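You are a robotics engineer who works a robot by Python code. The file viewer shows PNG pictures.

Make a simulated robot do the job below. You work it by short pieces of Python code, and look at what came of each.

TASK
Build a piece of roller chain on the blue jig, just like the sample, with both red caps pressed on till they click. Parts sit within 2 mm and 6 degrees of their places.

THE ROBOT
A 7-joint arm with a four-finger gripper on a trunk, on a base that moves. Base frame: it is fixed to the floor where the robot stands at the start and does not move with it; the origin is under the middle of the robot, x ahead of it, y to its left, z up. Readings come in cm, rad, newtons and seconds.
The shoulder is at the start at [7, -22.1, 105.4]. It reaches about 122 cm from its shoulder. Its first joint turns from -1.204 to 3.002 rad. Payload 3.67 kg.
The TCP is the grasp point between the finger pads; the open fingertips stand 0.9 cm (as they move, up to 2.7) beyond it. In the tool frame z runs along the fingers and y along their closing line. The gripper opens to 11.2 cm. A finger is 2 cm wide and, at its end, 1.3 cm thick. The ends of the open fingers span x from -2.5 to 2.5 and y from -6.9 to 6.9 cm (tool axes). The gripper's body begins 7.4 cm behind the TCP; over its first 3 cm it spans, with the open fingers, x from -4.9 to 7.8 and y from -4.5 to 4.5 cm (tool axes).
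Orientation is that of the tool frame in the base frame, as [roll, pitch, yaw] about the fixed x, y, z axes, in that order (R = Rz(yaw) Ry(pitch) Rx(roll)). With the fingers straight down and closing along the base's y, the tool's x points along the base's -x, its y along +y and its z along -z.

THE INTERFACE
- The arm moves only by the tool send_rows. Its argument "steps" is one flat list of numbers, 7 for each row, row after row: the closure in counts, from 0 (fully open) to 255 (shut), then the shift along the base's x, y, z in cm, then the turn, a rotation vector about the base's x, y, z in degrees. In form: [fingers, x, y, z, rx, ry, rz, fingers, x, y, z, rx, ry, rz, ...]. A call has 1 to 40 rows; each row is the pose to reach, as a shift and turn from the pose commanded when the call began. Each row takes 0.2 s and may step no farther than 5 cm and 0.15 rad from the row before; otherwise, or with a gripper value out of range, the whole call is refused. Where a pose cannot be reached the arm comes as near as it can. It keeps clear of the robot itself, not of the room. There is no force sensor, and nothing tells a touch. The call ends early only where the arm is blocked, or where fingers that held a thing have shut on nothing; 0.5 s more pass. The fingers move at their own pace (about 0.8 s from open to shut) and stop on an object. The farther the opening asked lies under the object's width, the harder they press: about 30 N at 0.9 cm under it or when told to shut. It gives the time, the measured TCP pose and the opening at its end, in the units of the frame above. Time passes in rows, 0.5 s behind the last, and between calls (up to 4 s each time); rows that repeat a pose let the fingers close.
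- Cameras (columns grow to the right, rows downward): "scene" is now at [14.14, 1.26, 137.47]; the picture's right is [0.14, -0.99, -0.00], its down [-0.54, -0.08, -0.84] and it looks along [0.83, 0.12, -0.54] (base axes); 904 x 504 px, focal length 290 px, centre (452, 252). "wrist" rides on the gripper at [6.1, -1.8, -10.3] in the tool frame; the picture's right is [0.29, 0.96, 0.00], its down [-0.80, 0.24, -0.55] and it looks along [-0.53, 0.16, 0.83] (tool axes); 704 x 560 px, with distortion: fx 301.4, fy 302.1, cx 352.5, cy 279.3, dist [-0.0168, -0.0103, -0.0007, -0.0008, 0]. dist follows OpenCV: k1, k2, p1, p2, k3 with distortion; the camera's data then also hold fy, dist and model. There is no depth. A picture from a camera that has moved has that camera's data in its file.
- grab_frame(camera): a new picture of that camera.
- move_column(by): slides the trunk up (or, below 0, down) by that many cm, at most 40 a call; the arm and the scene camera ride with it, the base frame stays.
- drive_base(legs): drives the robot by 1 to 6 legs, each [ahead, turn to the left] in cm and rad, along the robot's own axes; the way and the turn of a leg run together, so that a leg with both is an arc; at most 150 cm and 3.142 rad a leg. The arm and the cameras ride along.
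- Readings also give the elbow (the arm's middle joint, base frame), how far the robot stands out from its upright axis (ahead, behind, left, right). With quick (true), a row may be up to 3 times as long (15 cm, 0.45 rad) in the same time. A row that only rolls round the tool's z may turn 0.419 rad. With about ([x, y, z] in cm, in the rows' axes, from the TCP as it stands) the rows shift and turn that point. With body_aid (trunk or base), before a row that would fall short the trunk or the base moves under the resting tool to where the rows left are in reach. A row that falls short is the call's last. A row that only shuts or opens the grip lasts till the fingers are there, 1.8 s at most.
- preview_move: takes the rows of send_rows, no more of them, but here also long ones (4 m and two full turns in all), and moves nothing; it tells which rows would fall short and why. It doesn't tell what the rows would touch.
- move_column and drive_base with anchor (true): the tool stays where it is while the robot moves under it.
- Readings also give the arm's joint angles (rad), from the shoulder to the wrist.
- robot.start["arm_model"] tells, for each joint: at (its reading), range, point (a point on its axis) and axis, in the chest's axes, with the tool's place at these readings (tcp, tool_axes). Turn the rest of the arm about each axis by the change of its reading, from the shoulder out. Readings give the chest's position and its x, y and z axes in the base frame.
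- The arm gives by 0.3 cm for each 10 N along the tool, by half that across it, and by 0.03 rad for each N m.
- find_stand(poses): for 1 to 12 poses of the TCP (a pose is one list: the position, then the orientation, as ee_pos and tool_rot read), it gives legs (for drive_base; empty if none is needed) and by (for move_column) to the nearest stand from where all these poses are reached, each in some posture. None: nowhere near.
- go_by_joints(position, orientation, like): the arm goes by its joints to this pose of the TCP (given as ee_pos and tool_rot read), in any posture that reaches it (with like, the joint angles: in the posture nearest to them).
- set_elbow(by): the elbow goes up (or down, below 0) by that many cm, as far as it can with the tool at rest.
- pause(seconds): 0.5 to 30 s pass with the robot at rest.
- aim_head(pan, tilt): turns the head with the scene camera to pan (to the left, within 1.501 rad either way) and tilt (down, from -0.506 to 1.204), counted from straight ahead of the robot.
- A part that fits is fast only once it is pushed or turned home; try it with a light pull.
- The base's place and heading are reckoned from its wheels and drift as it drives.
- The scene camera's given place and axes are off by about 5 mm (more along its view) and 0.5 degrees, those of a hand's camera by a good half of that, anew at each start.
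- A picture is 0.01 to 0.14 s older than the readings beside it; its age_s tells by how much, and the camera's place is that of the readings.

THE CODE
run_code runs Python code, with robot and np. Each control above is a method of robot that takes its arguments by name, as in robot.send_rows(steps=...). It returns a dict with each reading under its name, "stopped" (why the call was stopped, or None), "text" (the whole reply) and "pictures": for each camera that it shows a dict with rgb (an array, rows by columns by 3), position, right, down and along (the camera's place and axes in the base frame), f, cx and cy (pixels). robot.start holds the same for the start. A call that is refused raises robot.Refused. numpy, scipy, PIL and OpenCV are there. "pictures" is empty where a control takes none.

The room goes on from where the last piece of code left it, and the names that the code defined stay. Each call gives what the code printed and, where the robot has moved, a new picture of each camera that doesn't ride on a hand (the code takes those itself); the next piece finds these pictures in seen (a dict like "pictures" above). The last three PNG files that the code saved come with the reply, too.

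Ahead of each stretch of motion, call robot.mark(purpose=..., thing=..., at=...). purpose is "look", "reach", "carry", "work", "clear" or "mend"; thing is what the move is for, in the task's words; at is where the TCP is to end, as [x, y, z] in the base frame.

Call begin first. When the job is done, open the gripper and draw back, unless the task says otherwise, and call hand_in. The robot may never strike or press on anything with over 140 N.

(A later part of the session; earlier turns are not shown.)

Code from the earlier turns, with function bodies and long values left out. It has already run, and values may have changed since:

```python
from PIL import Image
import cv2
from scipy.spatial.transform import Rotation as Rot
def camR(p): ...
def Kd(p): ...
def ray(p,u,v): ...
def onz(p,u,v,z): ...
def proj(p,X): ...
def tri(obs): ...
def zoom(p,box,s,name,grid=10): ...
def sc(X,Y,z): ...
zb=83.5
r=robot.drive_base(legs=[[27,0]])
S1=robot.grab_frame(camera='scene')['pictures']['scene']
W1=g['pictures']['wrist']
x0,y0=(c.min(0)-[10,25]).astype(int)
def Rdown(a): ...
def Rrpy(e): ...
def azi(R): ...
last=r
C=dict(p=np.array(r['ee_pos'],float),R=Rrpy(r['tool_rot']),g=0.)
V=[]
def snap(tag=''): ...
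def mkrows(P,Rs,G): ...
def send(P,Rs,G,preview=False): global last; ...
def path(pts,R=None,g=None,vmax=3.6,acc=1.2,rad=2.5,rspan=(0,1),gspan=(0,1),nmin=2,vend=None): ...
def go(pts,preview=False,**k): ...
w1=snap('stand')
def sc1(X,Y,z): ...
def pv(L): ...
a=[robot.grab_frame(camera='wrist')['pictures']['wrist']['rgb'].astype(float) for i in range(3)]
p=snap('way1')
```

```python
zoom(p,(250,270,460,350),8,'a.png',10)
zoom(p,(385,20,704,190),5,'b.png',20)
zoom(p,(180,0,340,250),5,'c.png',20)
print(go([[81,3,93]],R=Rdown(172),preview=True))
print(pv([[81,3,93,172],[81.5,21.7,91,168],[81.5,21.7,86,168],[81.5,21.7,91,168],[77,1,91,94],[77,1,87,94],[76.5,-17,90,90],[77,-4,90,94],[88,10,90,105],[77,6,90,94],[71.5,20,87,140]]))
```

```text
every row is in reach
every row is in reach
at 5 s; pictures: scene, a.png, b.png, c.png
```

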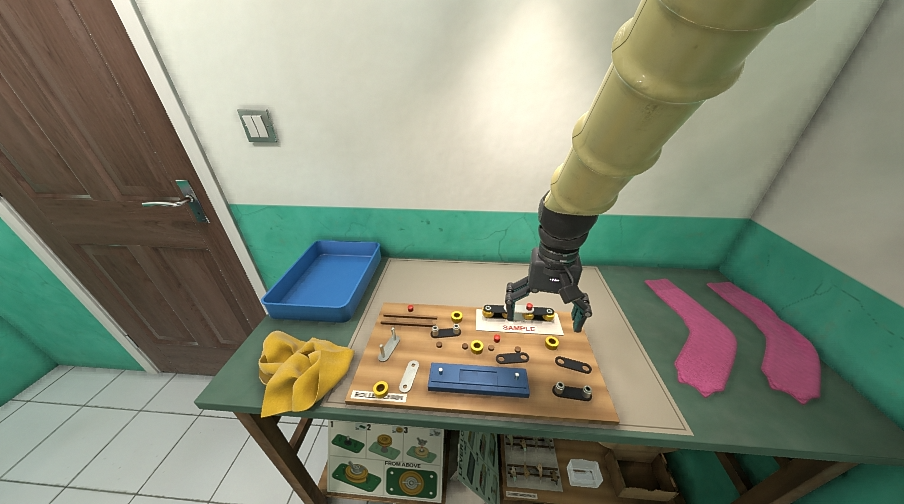

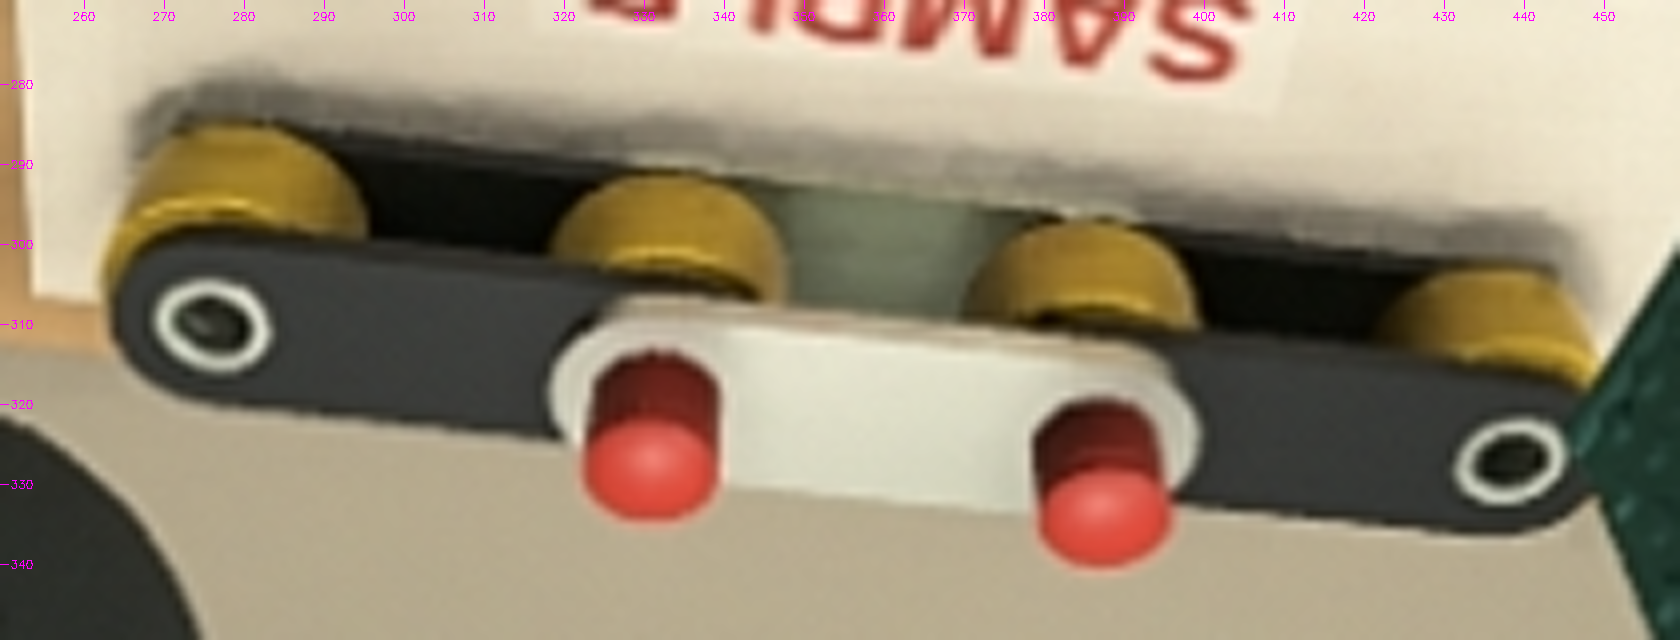

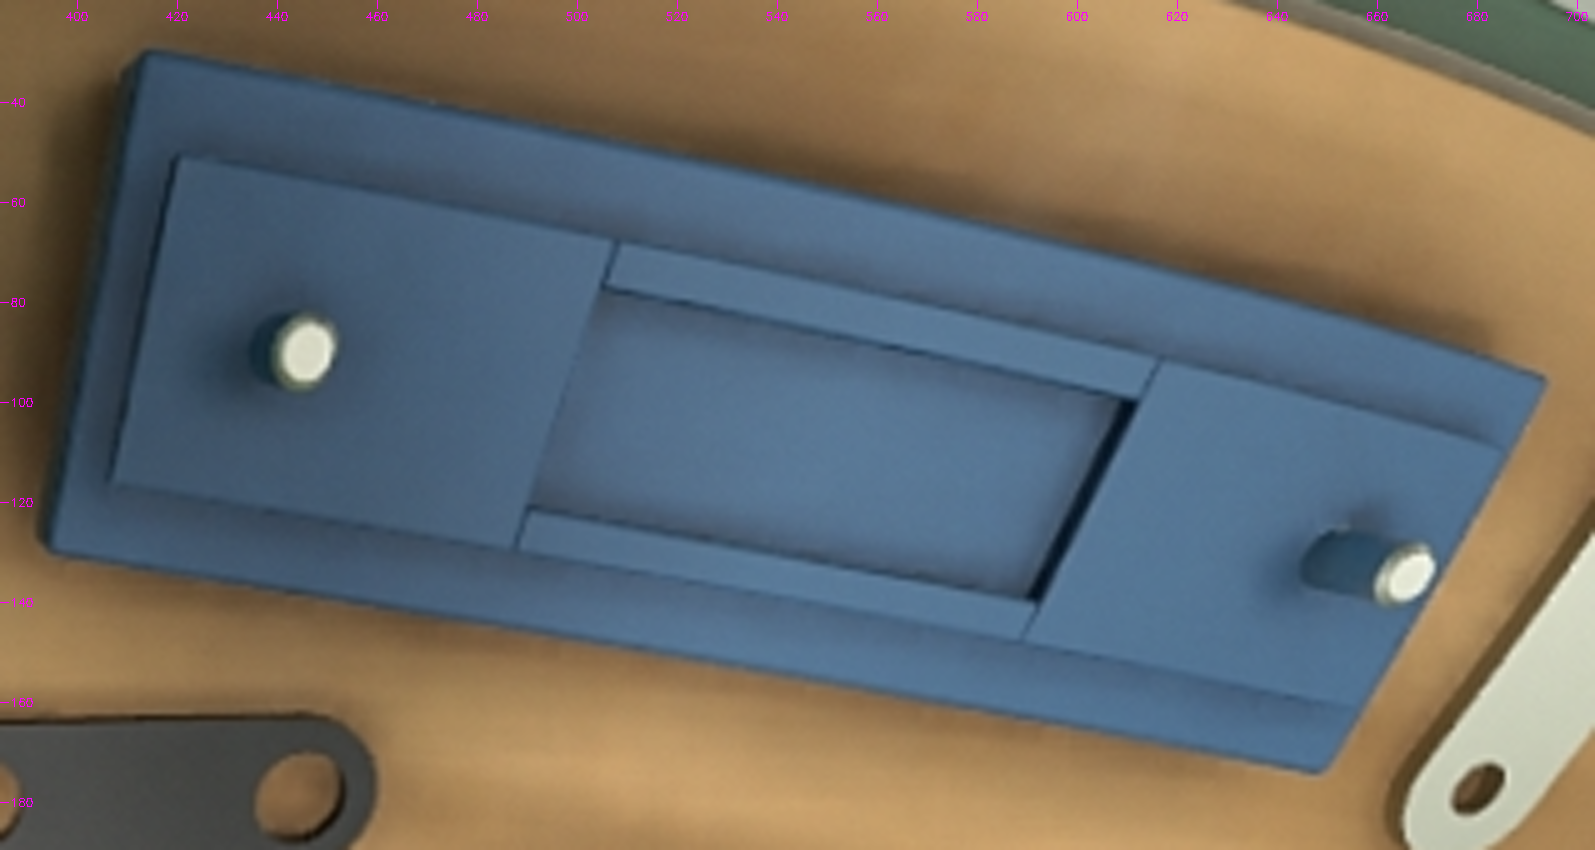

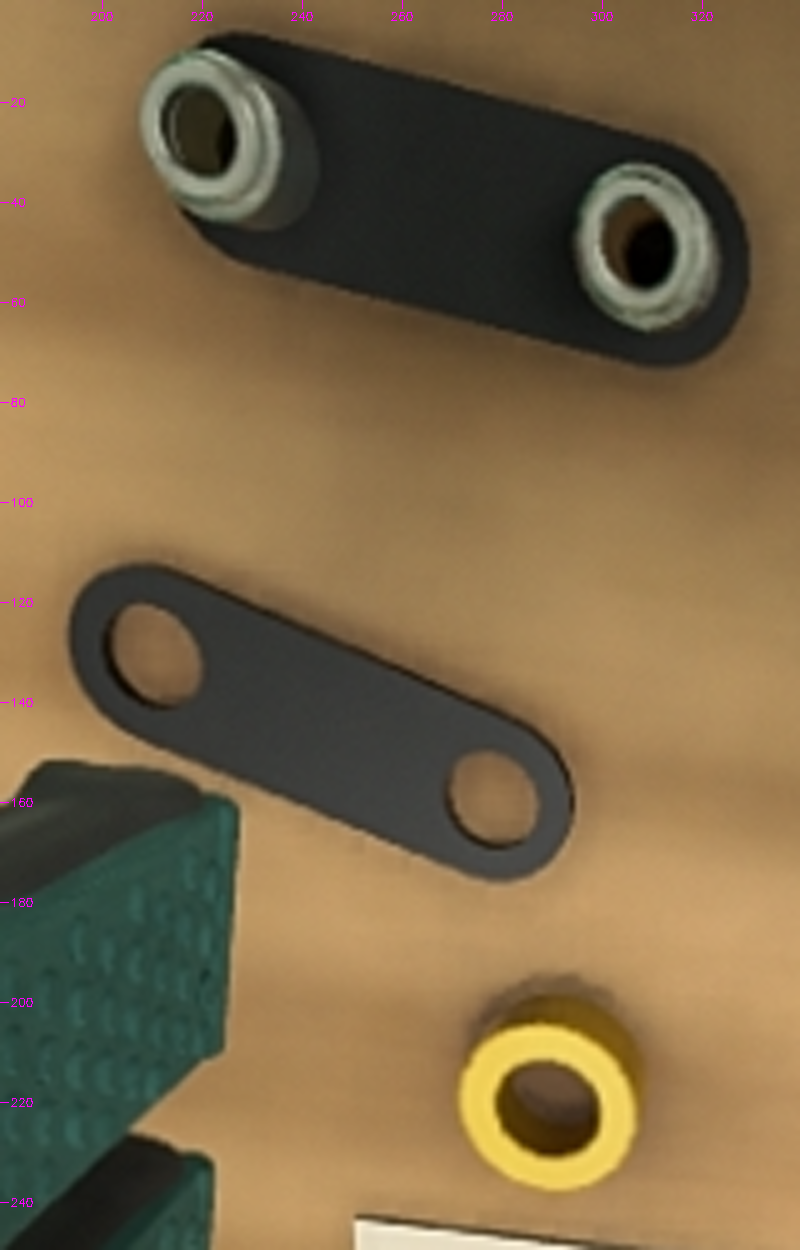

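```python
go([[82,4,93.5]],R=Rdown(172),g=30,vmax=4.6)
p2=snap('way2')
go([[81.8,21.9,91.5]],R=Rdown(167.5),g=140,vmax=4.6)
p3=snap('above pin link')
zoom(p2,(0,0,704,420),2.5,'a.png',50)
zoom(p3,(0,0,704,420),2.5,'b.png',50)
print(last['text'])
```

```text
rows 7 t 7.0 stopped None | cmd [82.   4.  93.5] ee [81.82, 3.93, 93.52] d [-0.18 -0.07  0.02] rot err deg [ 0.066  0.222 -0.17 ] az 171.83 g 30.0 w 9.98 q [2.796, -0.185, 0.459, 2.115, 0.014, -0.637, 0.627]
rows 8 t 9.0 stopped None | cmd [81.8 21.9 91.5] ee [81.8, 21.97, 91.42] d [ 0.    0.07 -0.08] rot err deg [ 0.053 -0.187  0.377] az 167.88 g 140.0 w 4.99 q [2.588, -0.236, 0.766, 1.866, -0.333, -0.744, 1.236]
time: 9.0
ee_pos: [81.8, 21.97, 91.42]
tool_rot: [3.14, 0.003, 2.93]
gripper_width: 4.99
joint angles: [2.588, -0.236, 0.766, 1.866, -0.333, -0.744, 1.236]
elbow: [62.28, -7.37, 146.7]
joints allow a turn about the tool's z of: [0.0, -4.887]
trunk travel left (down, up): [-50.2, 33.8]
robot x, y, heading: [26.92, -0.05, 0.004]
stands out: [61.6, 28.0, 30.0, 30.2]
chest position: [26.82, -0.03, 105.48]
chest axes: [[1.0, 0.0038, -0.0002], [-0.0038, 1.0, 0.0002], [0.0002, -0.0002, 1.0]]
head pan, tilt: [0.143, 0.572]
at 9 s; pictures: scene, a.png, b.png
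```

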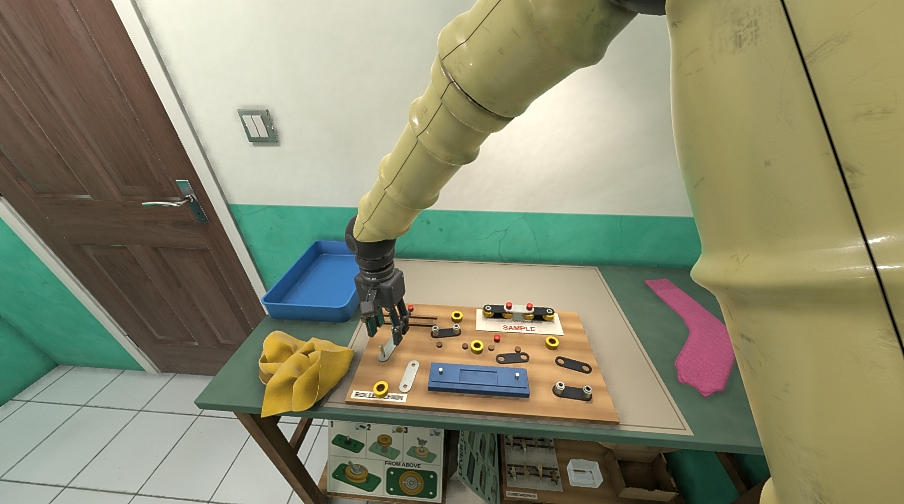

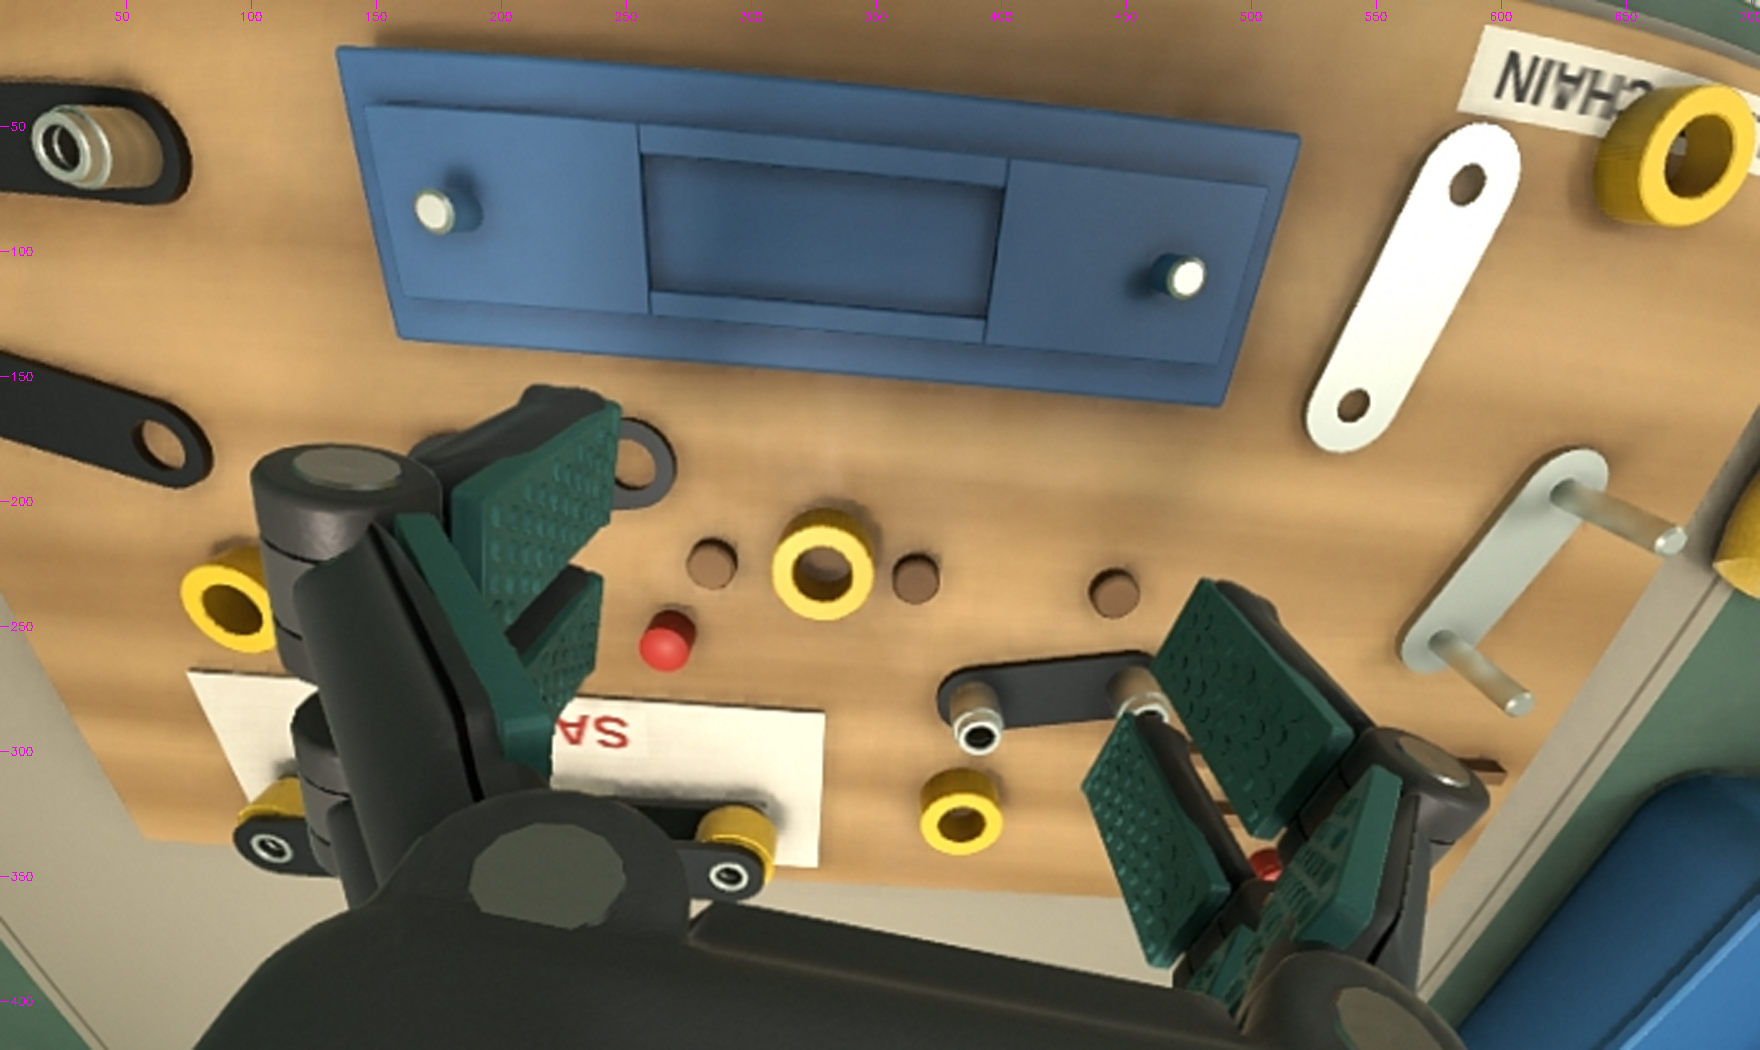

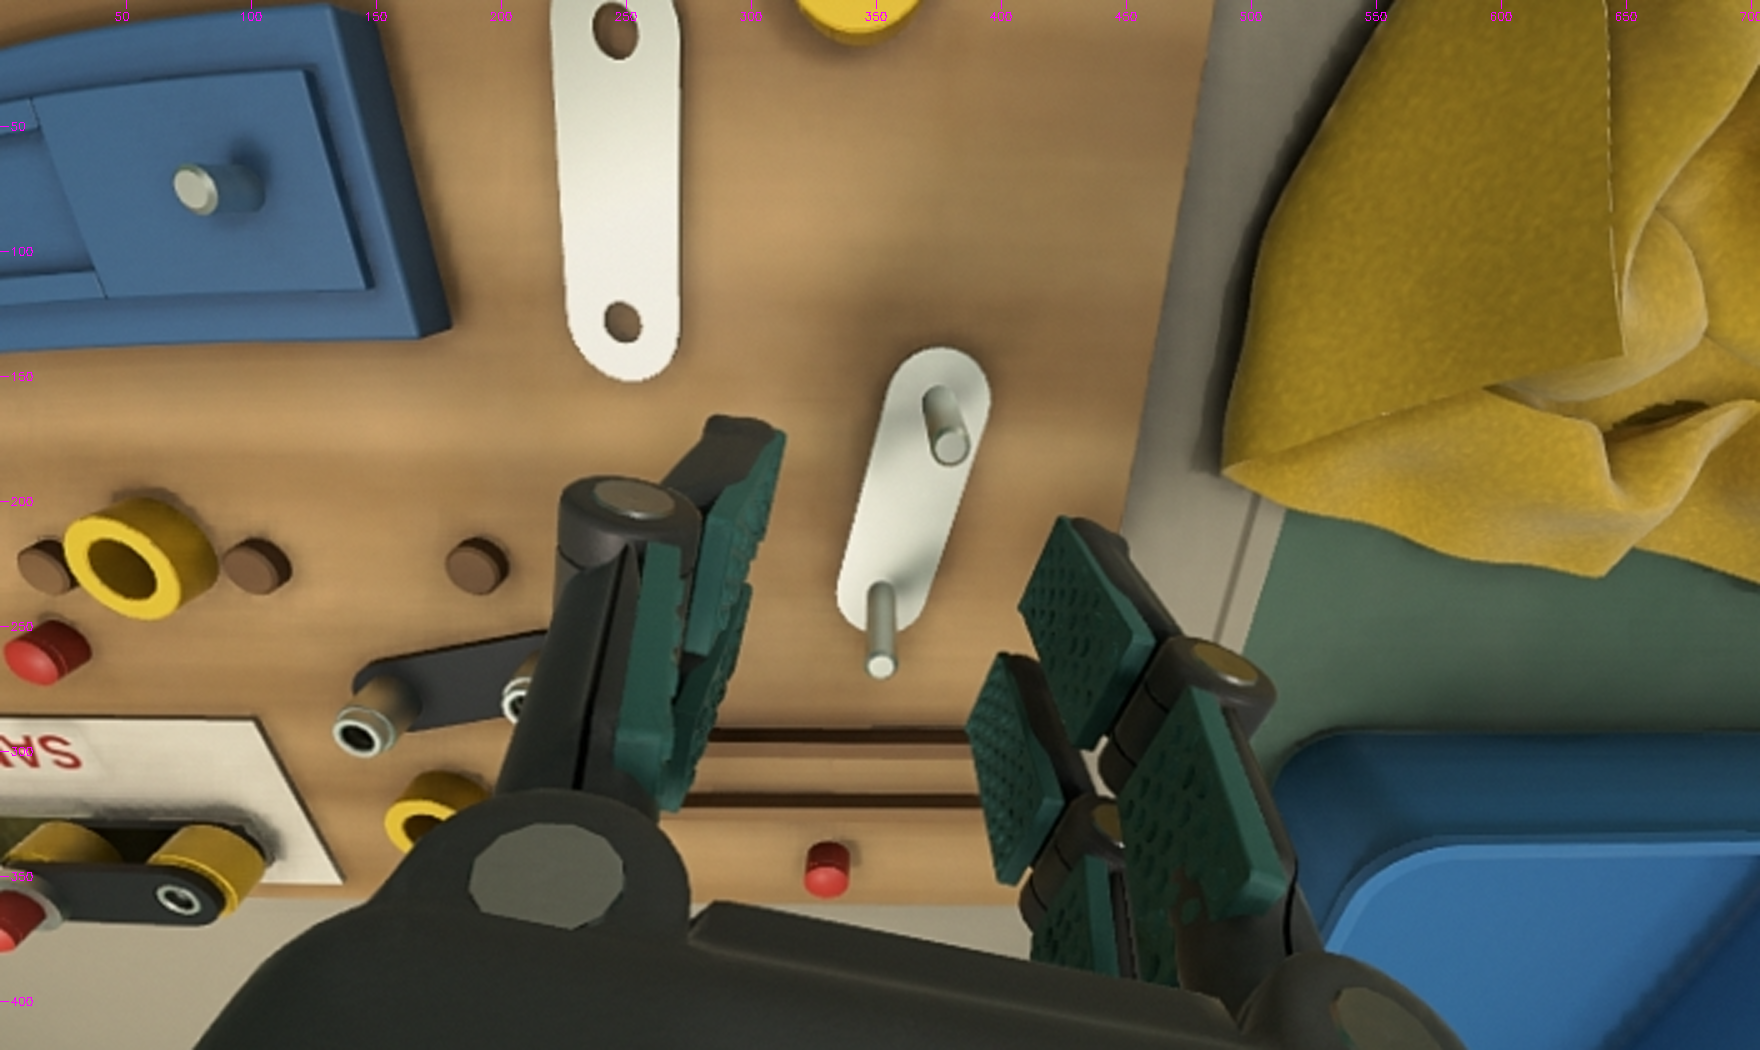

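```python
from scipy.optimize import least_squares
from scipy.ndimage import map_coordinates, gaussian_filter
def z25(d): return {k:((v[0]+.5)/2.5-.5,(v[1]+.5)/2.5-.5) for k,v in d.items()}
O={0:dict(pegR=(638,157),r3=(635,220),r4=(530,210),c2=(596,229),b2b=(552,118),b2a=(585,132),r2=(624,273),c1=(666,295)),
1:z25(dict(pegR=(1115,225),pegL=(1665,337),r3=(1259,552),r4=(724,553),c2=(1090,610),k4=(973,517),k3=(1149,540),k2=(1318,564),k1=(1474,587),b2a=(771,120),b2b=(548,64),p2a=(696,399),outB=(1701,443),s4=(691,776),s1=(1098,818))),
2:z25(dict(pegR=(432,210),pegL=(1187,277),r3=(822,573),r4=(231,607),c2=(665,648),k3=(711,565),k2=(916,581),k1=(1115,595),b2a=(61,146),p2a=(159,444),outA=(1466,185),outB=(1353,405),b1b=(979,735),r2=(962,822),pinA=(1671,541),pinB=(1520,704),s4=(270,846),s1=(728,875),q1=(641,153),q2=(1005,187),q3=(987,319),q4=(650,291),pap=(824,711))),
3:z25(dict(pegL=(192,189),r3=(122,566),c2=(32,659),k2=(251,568),k1=(473,568),outA=(616,30),outB=(622,322),b1b=(357,737),pinA=(951,445),pinB=(881,666),c1=(826,877),s1=(177,898),q2=(44,127),q3=(97,271),pap=(254,718)))}
for k,(X,Y) in dict(q1=(603,288),q2=(1137,401),q3=(1036,601),q4=(528,506)).items(): O[1][k]=(385+(X+.5)/5-.5,20+(Y+.5)/5-.5)
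names=sorted({k for d in O.values() for k in d if sum(k in e for e in O.values())>1})
X0={k:tri([(V[i],*O[i][k]) for i in O if k in O[i]]) for k in names}
for k in names: print(k,X0[k])
for v in V: print(v['eR'].T@(v['position']-v['ee']), Rot.from_matrix(v['eR'].T@camR(v)).as_rotvec())
```

```text
b1b (array([88.607,  8.05 , 85.188]), [array([-0. ,  0.4]), array([ 0. , -0.5])])
b2a (array([ 76.515, -14.122,  85.242]), [array([-0.1,  0.9]), array([-1.2, -1. ]), array([ 0.7, -1.5])])
b2b (array([ 76.44 , -19.257,  84.999]), [array([-0.2,  0.4]), array([-0.1, -1. ])])
c1 (array([94.244, 21.082, 84.095]), [array([0. , 0.1]), array([-0.1, -0.3])])
c2 (array([87.584, -1.751, 83.994]), [array([-0.2,  0.6]), array([ 0.1, -0.4]), array([ 0.1, -0.7]), array([-0.5, -0.1])])
k1 (array([84.153, 11.419, 83.458]), [array([-0.2, -0.3]), array([0.2, 0.5]), array([-0.1, -0.1])])
k2 (array([84.569,  5.467, 83.485]), [array([-0.4, -0.1]), array([0.5, 0.1]), array([-0.4,  0. ])])
k3 (array([84.969, -0.54 , 83.504]), [array([ 0. , -0.1]), array([0. , 0.1])])
outA (array([72.9  , 16.304, 83.296]), [array([-0.4,  0.8]), array([-0.1, -1.1])])
outB (array([77.962, 15.943, 83.391]), [array([-0.2, -0.3]), array([0.2, 0.9]), array([-0.2, -0.7])])
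p2a (array([ 83.642, -15.602,  83.404]), [array([0., 0.]), array([-0., -0.])])
pap (array([89.893,  3.269, 83.032]), [array([-0. ,  0.1]), array([-0. , -0.1])])
pegL (array([75.818,  9.449, 86.303]), [array([-0.3, -0.4]), array([0.3, 1.2]), array([-0.6, -0.9])])
pegR (array([76.815, -5.755, 86.305]), [array([-0.3,  1.2]), array([-0.6, -1.7]), array([ 0.3, -1.3])])
pinA (array([79.099, 23.099, 87.032]), [array([-0.3,  0.7]), array([ 0.1, -0.9])])
pinB (array([84.091, 22.136, 87.05 ]), [array([-0.1,  0.9]), array([-0., -1.])])
q1 (array([75.375, -1.979, 85.05 ]), [array([ 0.1, -0.4]), array([0.1, 0.5])])
q2 (array([74.833,  5.593, 84.859]), [array([-0.6, -0.4]), array([1., 1.]), array([-0.8, -0.4])])
q3 (array([77.36 ,  5.751, 84.867]), [array([-0.4,  0. ]), array([0.4, 0.8]), array([-0.6, -0.9])])
q4 (array([77.876, -1.819, 85.037]), [array([-0. ,  0.1]), array([-0. , -0.2])])
r2 (array([92.639,  8.432, 84.636]), [array([0. , 0.1]), array([-0. , -0.1])])
r3 (array([84.289,  2.761, 84.396]), [array([-0.8,  0.2]), array([ 0.5, -0.4]), array([ 1.2, -0.2]), array([-1.6,  0.2])])
r4 (array([ 87.952, -14.228,  84.353]), [array([0.1, 0. ]), array([-0.5, -0.2]), array([0.5, 0.2])])
s1 (array([94.958,  0.814, 85.992]), [array([-0.4, -0.3]), array([ 0.6, -0. ]), array([-0.5,  0.4])])
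s4 (array([ 96.014, -14.348,  86.014]), [array([-0. , -0.2]), array([0. , 0.2])])
[  6.267  -1.834 -10.313] [-0.506 -0.375  1.239]
[  6.208  -1.717 -10.225] [-0.506 -0.372  1.24 ]
[  6.159  -1.852 -10.327] [-0.506 -0.373  1.237]
[  6.211  -1.877 -10.332] [-0.503 -0.372  1.243]
at 9 s; pictures: none, as the robot has not moved
```

```python
src=r'''
FX,FY,CX,CY=301.4,302.1,352.5,279.3; DK=(-0.0168,-0.0103,-0.0007,-0.0008)
def pj(T,X):
    Xc=(np.atleast_2d(X)-T[0])@T[1]; x=Xc[:,0]/Xc[:,2]; y=Xc[:,1]/Xc[:,2]; r2=x*x+y*y
    k=1+DK[0]*r2+DK[1]*r2*r2
    k=np.where((r2>3.2)|(Xc[:,2]<0),100,k)
    return np.c_[FX*(x*k+2*DK[2]*x*y+DK[3]*(r2+2*x*x))+CX, FY*(y*k+DK[2]*(r2+2*y*y)+2*DK[3]*x*y)+CY]
def camT(i,M):
    d=np.array([M.get('v%d_%d'%(i,k),0.) for k in range(6)]); v=V[i]
    if 'R0' not in v: v['R0']=camR(v)
    return (v['position']+d[:3], Rot.from_rotvec(np.radians(d[3:])).as_matrix()@v['R0'])
def asp(T): return dict(position=T[0],right=T[1][:,0],down=T[1][:,1],along=T[1][:,2],f=FX,fy=FY,cx=CX,cy=CY,dist=np.array(DK+(0,)))
def circ(c,r,n=32,sg=1):
    t=np.arange(n)*2*np.pi/n; N=np.c_[np.cos(t),np.sin(t)]; return np.array(c)+r*N,N*sg
def stad(h,r,n=14,m=14):
    t=(np.arange(n)+.5)/n*np.pi-np.pi/2; N=np.c_[np.cos(t),np.sin(t)]; s=((np.arange(m)+.5)/m*2-1)*h
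    return np.r_[N*r+[h,0],-N*r-[h,0],np.c_[s,s*0+r],np.c_[s,s*0-r]], np.r_[N,-N,np.tile([0,1.],(m,1)),np.tile([0,-1.],(m,1))]
def rect(a,b,n,m,sg=1):
    s=np.linspace(-1,1,n)*(a-.3); t=np.linspace(-1,1,m)*(b-.3)
    return np.r_[np.c_[s,s*0+b],np.c_[s,s*0-b],np.c_[t*0+a,t],np.c_[t*0-a,t]], sg*np.r_[np.tile([0,1.],(n,1)),np.tile([0,-1.],(n,1)),np.tile([1.,0],(m,1)),np.tile([-1.,0],(m,1))]
def kind(o): return o.split('@')[0].rstrip('0123456789')
def local(o,M):
    # list of (label,(pts,normals),z,z_other,mode): mode t = top rim, s = rim only as silhouette, b = bottom rim
    k=kind(o); h=M['pitch']/2; F=[]
    if k=='jig':
        F+=[('base',rect(M['jA'],M['jB'],30,10),M['jh1'],0,'s'),('baseb',rect(M['jA2'],M['jB2'],30,10),0,M['jh1'],'b'),('pad',rect(M['jC'],M['jD'],30,8),M['jh2'],M['jh1'],'t'),('pocket',rect(M['jE'],M['jF'],16,8,-1),M['jh2'],M['jh1'],'t')]
        for s in(-1,1): F+=[('peg%d'%s,circ((3*h*s,0),M['pegr'],20),M['pegh'],-9,'a')]
    if k=='r': F+=[('o',circ((0,0),M['Ro'],40),M['Rh'],0,'t'),('i',circ((0,0),M['Ri'],32,-1),M['Rh'],0,'t')]
    if k=='c': F+=[('o',circ((0,0),M['cr'],28),M['ch'],0,'t'),('b',circ((0,0),M['cr'],28),0,M['ch'],'b')]
    if k=='k': F+=[('o',circ((0,0),M['kr'],20),M['kh'],0,'s'),('b',circ((0,0),M['kr'],20),0,M['kh'],'b')]
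    if k in('p','b'): F+=[('o',stad(h,M['pw']),M['pt'],0,'s'),('ob',stad(h,M['pw']),0,M['pt'],'b')]
    if k in('out','pin'): F+=[('o',stad(h,M['ow']),M['ot'],0,'a')]
    for s in(-1,1):
        if k=='p': F+=[('h%d'%s,circ((h*s,0),M['phr'],28,-1),M['pt'],0,'s'),('hb%d'%s,circ((h*s,0),M['phr'],28,-1),0,M['pt'],'b')]
        if k=='out': F+=[('h%d'%s,circ((h*s,0),M['ohr'],24,-1),M['ot'],0,'a')]
        if k=='pin': F+=[('t%d'%s,circ((h*s,0),M['pinr'],20),M['pinh'],0,'a')]
        if k=='b': F+=[('i%d'%s,circ((h*s,0),M['bi'],24,-1),M['bh'],0,'a'),('n%d'%s,circ((h*s,0),M['bn'],28),M['bh'],0,'a')]
    return F
def pose(o,M):
    a=np.radians(M.get(o+'.a',0)); c,s=np.cos(a),np.sin(a)
    R=np.array([[c,-s,0],[s,c,0],[0,0,1.]])
    if o+'.rx' in M or o+'.ry' in M: R=R@Rot.from_rotvec(np.radians([M.get(o+'.rx',0),M.get(o+'.ry',0),0])).as_matrix()
    return np.array([M[o+'.x'],M[o+'.y'],M['zb']+M.get(o+'.z',0)]),R
def geom(o,M,full=False):
    t,R=pose(o,M); F=local(o,M)
    P=np.vstack([np.c_[f[1][0],np.full(len(f[1][0]),f[2])] for f in F])@R.T+t
    if not full: return P
    N=np.vstack([np.c_[f[1][1],np.zeros(len(f[1][0]))] for f in F])@R.T
    Q=np.vstack([np.c_[f[1][0],np.full(len(f[1][0]),f[3])] for f in F])@R.T+t
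    return P,N,Q,np.concatenate([[f[4]]*len(f[1][0]) for f in F]),np.concatenate([[f[0]]*len(f[1][0]) for f in F])
def edges(i,o,M,rng=3.,thr=5,only=None,skip=()):
    v=V[i]; T=camT(i,M); P,N,Q,md,lb=geom(o,M,True)
    if 'im' not in v: v['im']=[gaussian_filter(v['rgb'][...,c].astype(float),.5) for c in range(3)]
    u=pj(T,P); tg=pj(T,P+.01*np.cross([0,0,1.],N))-u; tg/=np.linalg.norm(tg,axis=1)[:,None]+1e-12; n=np.c_[tg[:,1],-tg[:,0]]
    n*=np.sign(((pj(T,P+.01*N)-u)*n).sum(1))[:,None]
    face=((T[0]-P)*N).sum(1)>0; band=np.abs(((pj(T,Q)-u)*n).sum(1))
    ok=(md=='a')|((md=='s')&~face)|((md=='t')&(~face|(band>3)))|((md=='b')&face)
    ok&=(u[:,0]>5)&(u[:,0]<698)&(u[:,1]>5)&(u[:,1]<554)
    if only: ok&=np.isin(lb,only)
    ok&=~np.isin(lb,list(skip))
    idx=np.where(ok)[0]
    if 'mask' in v: idx=idx[v['mask'][u[idx,1].astype(int),u[idx,0].astype(int)]==0]
    if 'occ' in v and o not in v.get('held',()): idx=idx[v['occ'][u[idx,1].astype(int),u[idx,0].astype(int)]==0]
    if len(idx)==0: return None
    s=np.arange(-rng-.5,rng+.51,.25); pts=u[idx,None,:]+s[None,:,None]*n[idx,None,:]
    pr=np.stack([map_coordinates(c,[pts[...,1],pts[...,0]],order=1,mode='nearest') for c in v['im']],-1)
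    d=pr[:,4:]-pr[:,:-4]; g=np.sqrt((d**2).mean(-1)); s=s[2:-2]
    k=kind(o); sg=np.zeros(len(idx))
    if k in('r','out'): sg[:]=-1
    if k in('p','b'): sg[:]=np.where(md[idx]=='a',-1,1)
    if k=='jig': sg[md[idx]=='a']=-1
    g=np.where(d.sum(-1)*sg[:,None]<0,0,g)
    from scipy.ndimage import gaussian_filter1d
    g=gaussian_filter1d(g,1.5,axis=1,mode='nearest')
    j=g.argmax(1); a=np.arange(len(idx)); good=(j>0)&(j<len(s)-1)&(g[a,j]>thr); j=np.clip(j,1,len(s)-2)
    den=g[a,j-1]-2*g[a,j]+g[a,j+1]-1e-9; off=s[j]+.25*.5*(g[a,j-1]-g[a,j+1])/den
    if good.sum()==0: return None
    return dict(i=i,o=o,idx=idx[good],e=(u[idx]+off[:,None]*n[idx])[good],n=n[idx][good],lb=lb[idx][good])
def resid(E,M,cache=None):
    G={};T={};out=[]
    for e in E:
        if e['o'] not in G: G[e['o']]=geom(e['o'],M)
        if e['i'] not in T: T[e['i']]=camT(e['i'],M)
        out.append(((pj(T[e['i']],G[e['o']][e['idx']])-e['e'])*e['n']).sum(1))
    return out
def fit(obs,free,M,rngs=(3,2,1.5),prior={},show=True,sig=.5):
    pri={k:(0,.06 if int(k[-1])<3 else .15) for k in free if k[0]=='v'}; pri.update(prior)
    for rng in rngs:
        E=[e for e in (edges(ob[0],ob[1],M,rng,**(ob[2] if len(ob)>2 else {})) for ob in obs) if e]
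        off=np.r_[0,np.cumsum([len(e['idx']) for e in E])]
        r0=np.concatenate(resid(E,M)); J=np.zeros((len(r0),len(free)))
        for c,k in enumerate(free):
            if k[0]=='v': sel=[j for j,e in enumerate(E) if e['i']==int(k[1:].split('_')[0])]
            elif '.' in k: sel=[j for j,e in enumerate(E) if e['o']==k.split('.')[0]]
            else: sel=list(range(len(E)))
            M2=dict(M); M2[k]=M.get(k,0)+1e-4
            for j,rr in zip(sel,resid([E[j] for j in sel],M2)): J[off[j]:off[j+1],c]=(rr-r0[off[j]:off[j+1]])/1e-4
        W=np.array([1/pri[k][1]**2 if k in pri else 1. for k in free])
        for it in range(6):
            r0=np.concatenate(resid(E,M)); w=1/(1+(r0/.5)**2)/sig**2/4
            dp=np.array([M.get(k,0)-pri[k][0] if k in pri else 0 for k in free])
            H=J.T@(J*w[:,None])+np.diag(W); dx=-np.linalg.solve(H,J.T@(w*r0)+W*dp)
            for k,d in zip(free,dx): M[k]=M.get(k,0)+d
    sd=np.sqrt(np.diag(np.linalg.inv(H)))
    if show: print('n',len(r0),'med|r| %.2f'%np.median(np.abs(r0)),' '.join('%s=%.3f(%.3f)'%(k,M[k],s) for k,s in zip(free,sd)))
    return E
def vp(i): return ['v%d_%d'%(i,k) for k in range(6)]
def op(o,z=False): return [o+'.x',o+'.y']+([o+'.a'] if kind(o) in('jig','p','b','out','pin') else [])+([o+'.z'] if z else [])
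def over(i,objs,box,s,name,M_=None,E=None,extra=None):
    M_=M_ or M; x0,y0,x1,y1=box; T=camT(i,M_)
    zoom(V[i],box,s,name,20); im=np.array(Image.open(name))
    def dot(u,c,r=1):
        for a in u:
            if abs(a).max()<2000: cv2.circle(im,(int(((a[0]-x0+.5)*s-.5)*16),int(((a[1]-y0+.5)*s-.5)*16)),int(r*20),c,-1,cv2.LINE_AA,4)
    for o in objs:
        P,N,Q,md,lb=geom(o,M_,True); face=((T[0]-P)*N).sum(1)>0
        dot(pj(T,P[(md!='b')|face]),(255,0,255))
    for e in E or []:
        if e['i']==i: dot(e['e'],(0,255,0))
    if extra is not None: dot(pj(T,extra),(0,255,255),1.3)
    Image.fromarray(im).save(name)
def setmask(i,polys,sc=2.5):
    m=np.zeros((560,704),np.uint8)
    for P in polys+[BODY]: cv2.fillPoly(m,[np.round(np.array(P)/sc).astype(np.int32)],1)
    V[i]['mask']=cv2.dilate(m,np.ones((7,7),np.uint8))
BODY=[(0,1400),(190,1050),(290,930),(370,900),(440,815),(540,785),(640,805),(690,880),(715,898),(1230,990),(1290,950),(1380,955),(1500,1050),(1760,1400)]
'''
exec(src)
M=dict(zb=83.05,pitch=5.08,jA=9.7,jB=2.75,jA2=9.7,jB2=2.75,jh1=1.6,jh2=1.9,jC=9.1,jD=1.8,jE=3.8,jF=1.25,pegr=.27,pegh=3.25,Ro=1.35,Ri=.8,Rh=1.35,cr=.7,ch=1.,kr=.6,kh=.4,pw=1.2,pt=.3,ow=1.1,ot=.3,phr=.65,ohr=.4,pinr=.27,pinh=4.,bi=.4,bn=.58,bh=2.15)
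def setxy(o,a,b=None):
    if b is None: M[o+'.x'],M[o+'.y']=a[:2]
    else:
        M[o+'.x'],M[o+'.y']=(a[:2]+b[:2])/2; M[o+'.a']=np.degrees(np.arctan2(b[1]-a[1],b[0]-a[0]))
Xs={k:v[0] for k,v in X0.items()}
def o25(i,X,Y,z): return onz(asp(camT(i,M)),(X+.5)/2.5-.5,(Y+.5)/2.5-.5,z)
setxy('jig',Xs['pegR'],Xs['pegL']); setxy('pin',Xs['pinB'],Xs['pinA']); setxy('out',Xs['outB'],Xs['outA']); setxy('b2',o25(1,548,64,85.2),o25(1,771,120,85.2)); setxy('b1',Xs['b1b'],o25(1,1488,694,85.2))
setxy('p1',o25(1,950,451,83.3),o25(1,1112,447,83.3)); setxy('p2',o25(1,526,327,83.3),o25(1,696,399,83.3))
for k in 'r2 r3 r4 c1 c2 k1 k2 k3'.split(): setxy(k,Xs[k])
setxy('r1',o25(2,1697,156,84.4)); setxy('k4',o25(1,973,517,83.45)); setxy('r2',o25(2,962,822,84.4))
m0=[[(135,470),(190,443),(330,450),(440,405),(470,378),(570,395),(562,680),(518,720),(518,800),(300,940),(200,780)],[(1245,598),(1300,610),(1430,760),(1520,785),(1562,850),(1400,980),(1190,1000),(1115,815),(1160,735),(1215,745),(1185,690)]]
setmask(0,m0);setmask(1,m0)
setmask(2,[[(250,470),(300,443),(420,445),(515,410),(530,382),(622,400),(602,670),(552,710),(550,800),(360,910),(290,760)],[(1203,576),(1260,595),(1370,725),(1450,745),(1492,800),(1400,980),(1150,980),(1080,785),(1125,710),(1170,715),(1150,670)]])
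setmask(3,[[(556,495),(600,474),(665,478),(705,412),(788,430),(750,670),(680,815),(495,800),(553,620)],[(1060,512),(1125,530),(1180,632),(1250,645),(1280,700),(1260,735),(1330,960),(1030,980),(965,725),(1000,650),(1040,660),(1017,608)]])
obs=[(1,o) for o in 'jig b2 p1 p2 r3 r4 c2 k1 k3 k4 out b1'.split()]+[(2,o) for o in 'jig b2 p1 p2 r1 r2 r3 r4 c2 k1 k2 k3 out pin b1'.split()]+[(3,o) for o in 'jig r1 r2 r3 c1 c2 k1 k2 out pin b1'.split()]+[(0,o) for o in 'jig b2 p1 p2 r2 r3 r4 c2 c1'.split()]
objs=sorted({o for i,o in obs})
shape='zb pitch jA jB jA2 jB2 jh1 jh2 jC jD jE jF pegr pegh Ro Ri Rh cr ch kr kh pw pt ow ot phr ohr pinr pinh bi bn bh'.split()
free=shape+sum([op(o) for o in objs],[])+sum([vp(i) for i in range(4)],[])
E=fit(obs,free,M,rngs=(3,2.5,2,1.5))
over(2,objs,(0,0,704,380),2.5,'a.png',E=E); over(3,objs,(0,0,450,380),3.5,'b.png',E=E); over(1,objs,(170,0,704,300),3.3,'c.png',E=E)
```

```text
n 3190 med|r| 0.12 zb=82.913(0.051) pitch=5.078(0.008) jA=9.977(0.041) jB=2.778(0.010) jA2=9.710(0.028) jB2=2.750(1.000) jh1=1.534(0.063) jh2=1.948(0.024) jC=9.361(0.019) jD=1.758(0.005) jE=3.825(0.020) jF=1.236(1.000) pegr=0.294(0.005) pegh=3.410(0.023) Ro=1.412(0.005) Ri=0.843(0.005) Rh=1.399(0.016) cr=0.743(0.008) ch=1.190(0.021) kr=0.700(0.010) kh=0.598(0.036) pw=1.202(0.005) pt=0.368(0.025) ow=1.209(0.005) ot=0.404(0.023) phr=0.687(0.007) ohr=0.421(0.006) pinr=0.285(0.009) pinh=4.142(0.028) bi=0.437(0.006) bn=0.653(0.006) bh=2.307(0.017) b1.x=87.967(0.044) b1.y=10.458(0.043) b1.a=105.448(0.215) b2.x=76.539(0.042) b2.y=-16.777(0.037) b2.a=89.112(0.146) c1.x=94.477(0.065) c1.y=21.075(0.060) c2.x=87.643(0.045) c2.y=-1.807(0.038) jig.x=76.352(0.038) jig.y=1.810(0.035) jig.a=94.045(0.069) k1.x=84.186(0.045) k1.y=11.381(0.045) k2.x=84.611(0.045) k2.y=5.391(0.042) k3.x=85.041(0.045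) k3.y=-0.592(0.039) k4.x=85.466(0.051) k4.y=-6.562(0.044) out.x=75.443(0.042) out.y=16.089(0.045) out.a=175.985(0.154) p1.x=83.022(0.041) p1.y=-5.367(0.035) p1.a=103.141(0.215) p2.x=83.208(0.045) p2.y=-18.284(0.039) p2.a=78.675(0.200) pin.x=81.630(0.046) pin.y=22.598(0.054) pin.a=169.188(0.198) r1.x=71.346(0.046) r1.y=20.764(0.058) r2.x=93.058(0.051) r2.y=8.467(0.045) r3.x=84.395(0.041) r3.y=2.661(0.037) r4.x=88.043(0.047) r4.y=-14.339(0.038) v0_0=0.027(0.053) v0_1=0.021(0.055) v0_2=-0.017(0.054) v0_3=-0.132(0.051) v0_4=-0.033(0.082) v0_5=-0.091(0.065) v1_0=-0.002(0.042) v1_1=-0.061(0.037) v1_2=0.046(0.036) v1_3=-0.186(0.051) v1_4=0.030(0.085) v1_5=0.030(0.064) v2_0=0.013(0.037) v2_1=0.025(0.037) v2_2=-0.034(0.035) v2_3=-0.101(0.046) v2_4=-0.006(0.065) v2_5=-0.154(0.064) v3_0=-0.039(0.043) v3_1=0.014(0.049) v3_2=0.005(0.039) v3_3=-0.115(0.071) v3_4=0.018(0.082) v3_5=-0.001(0.069)
at 9 s; pictures: a.png, b.png, c.png
```

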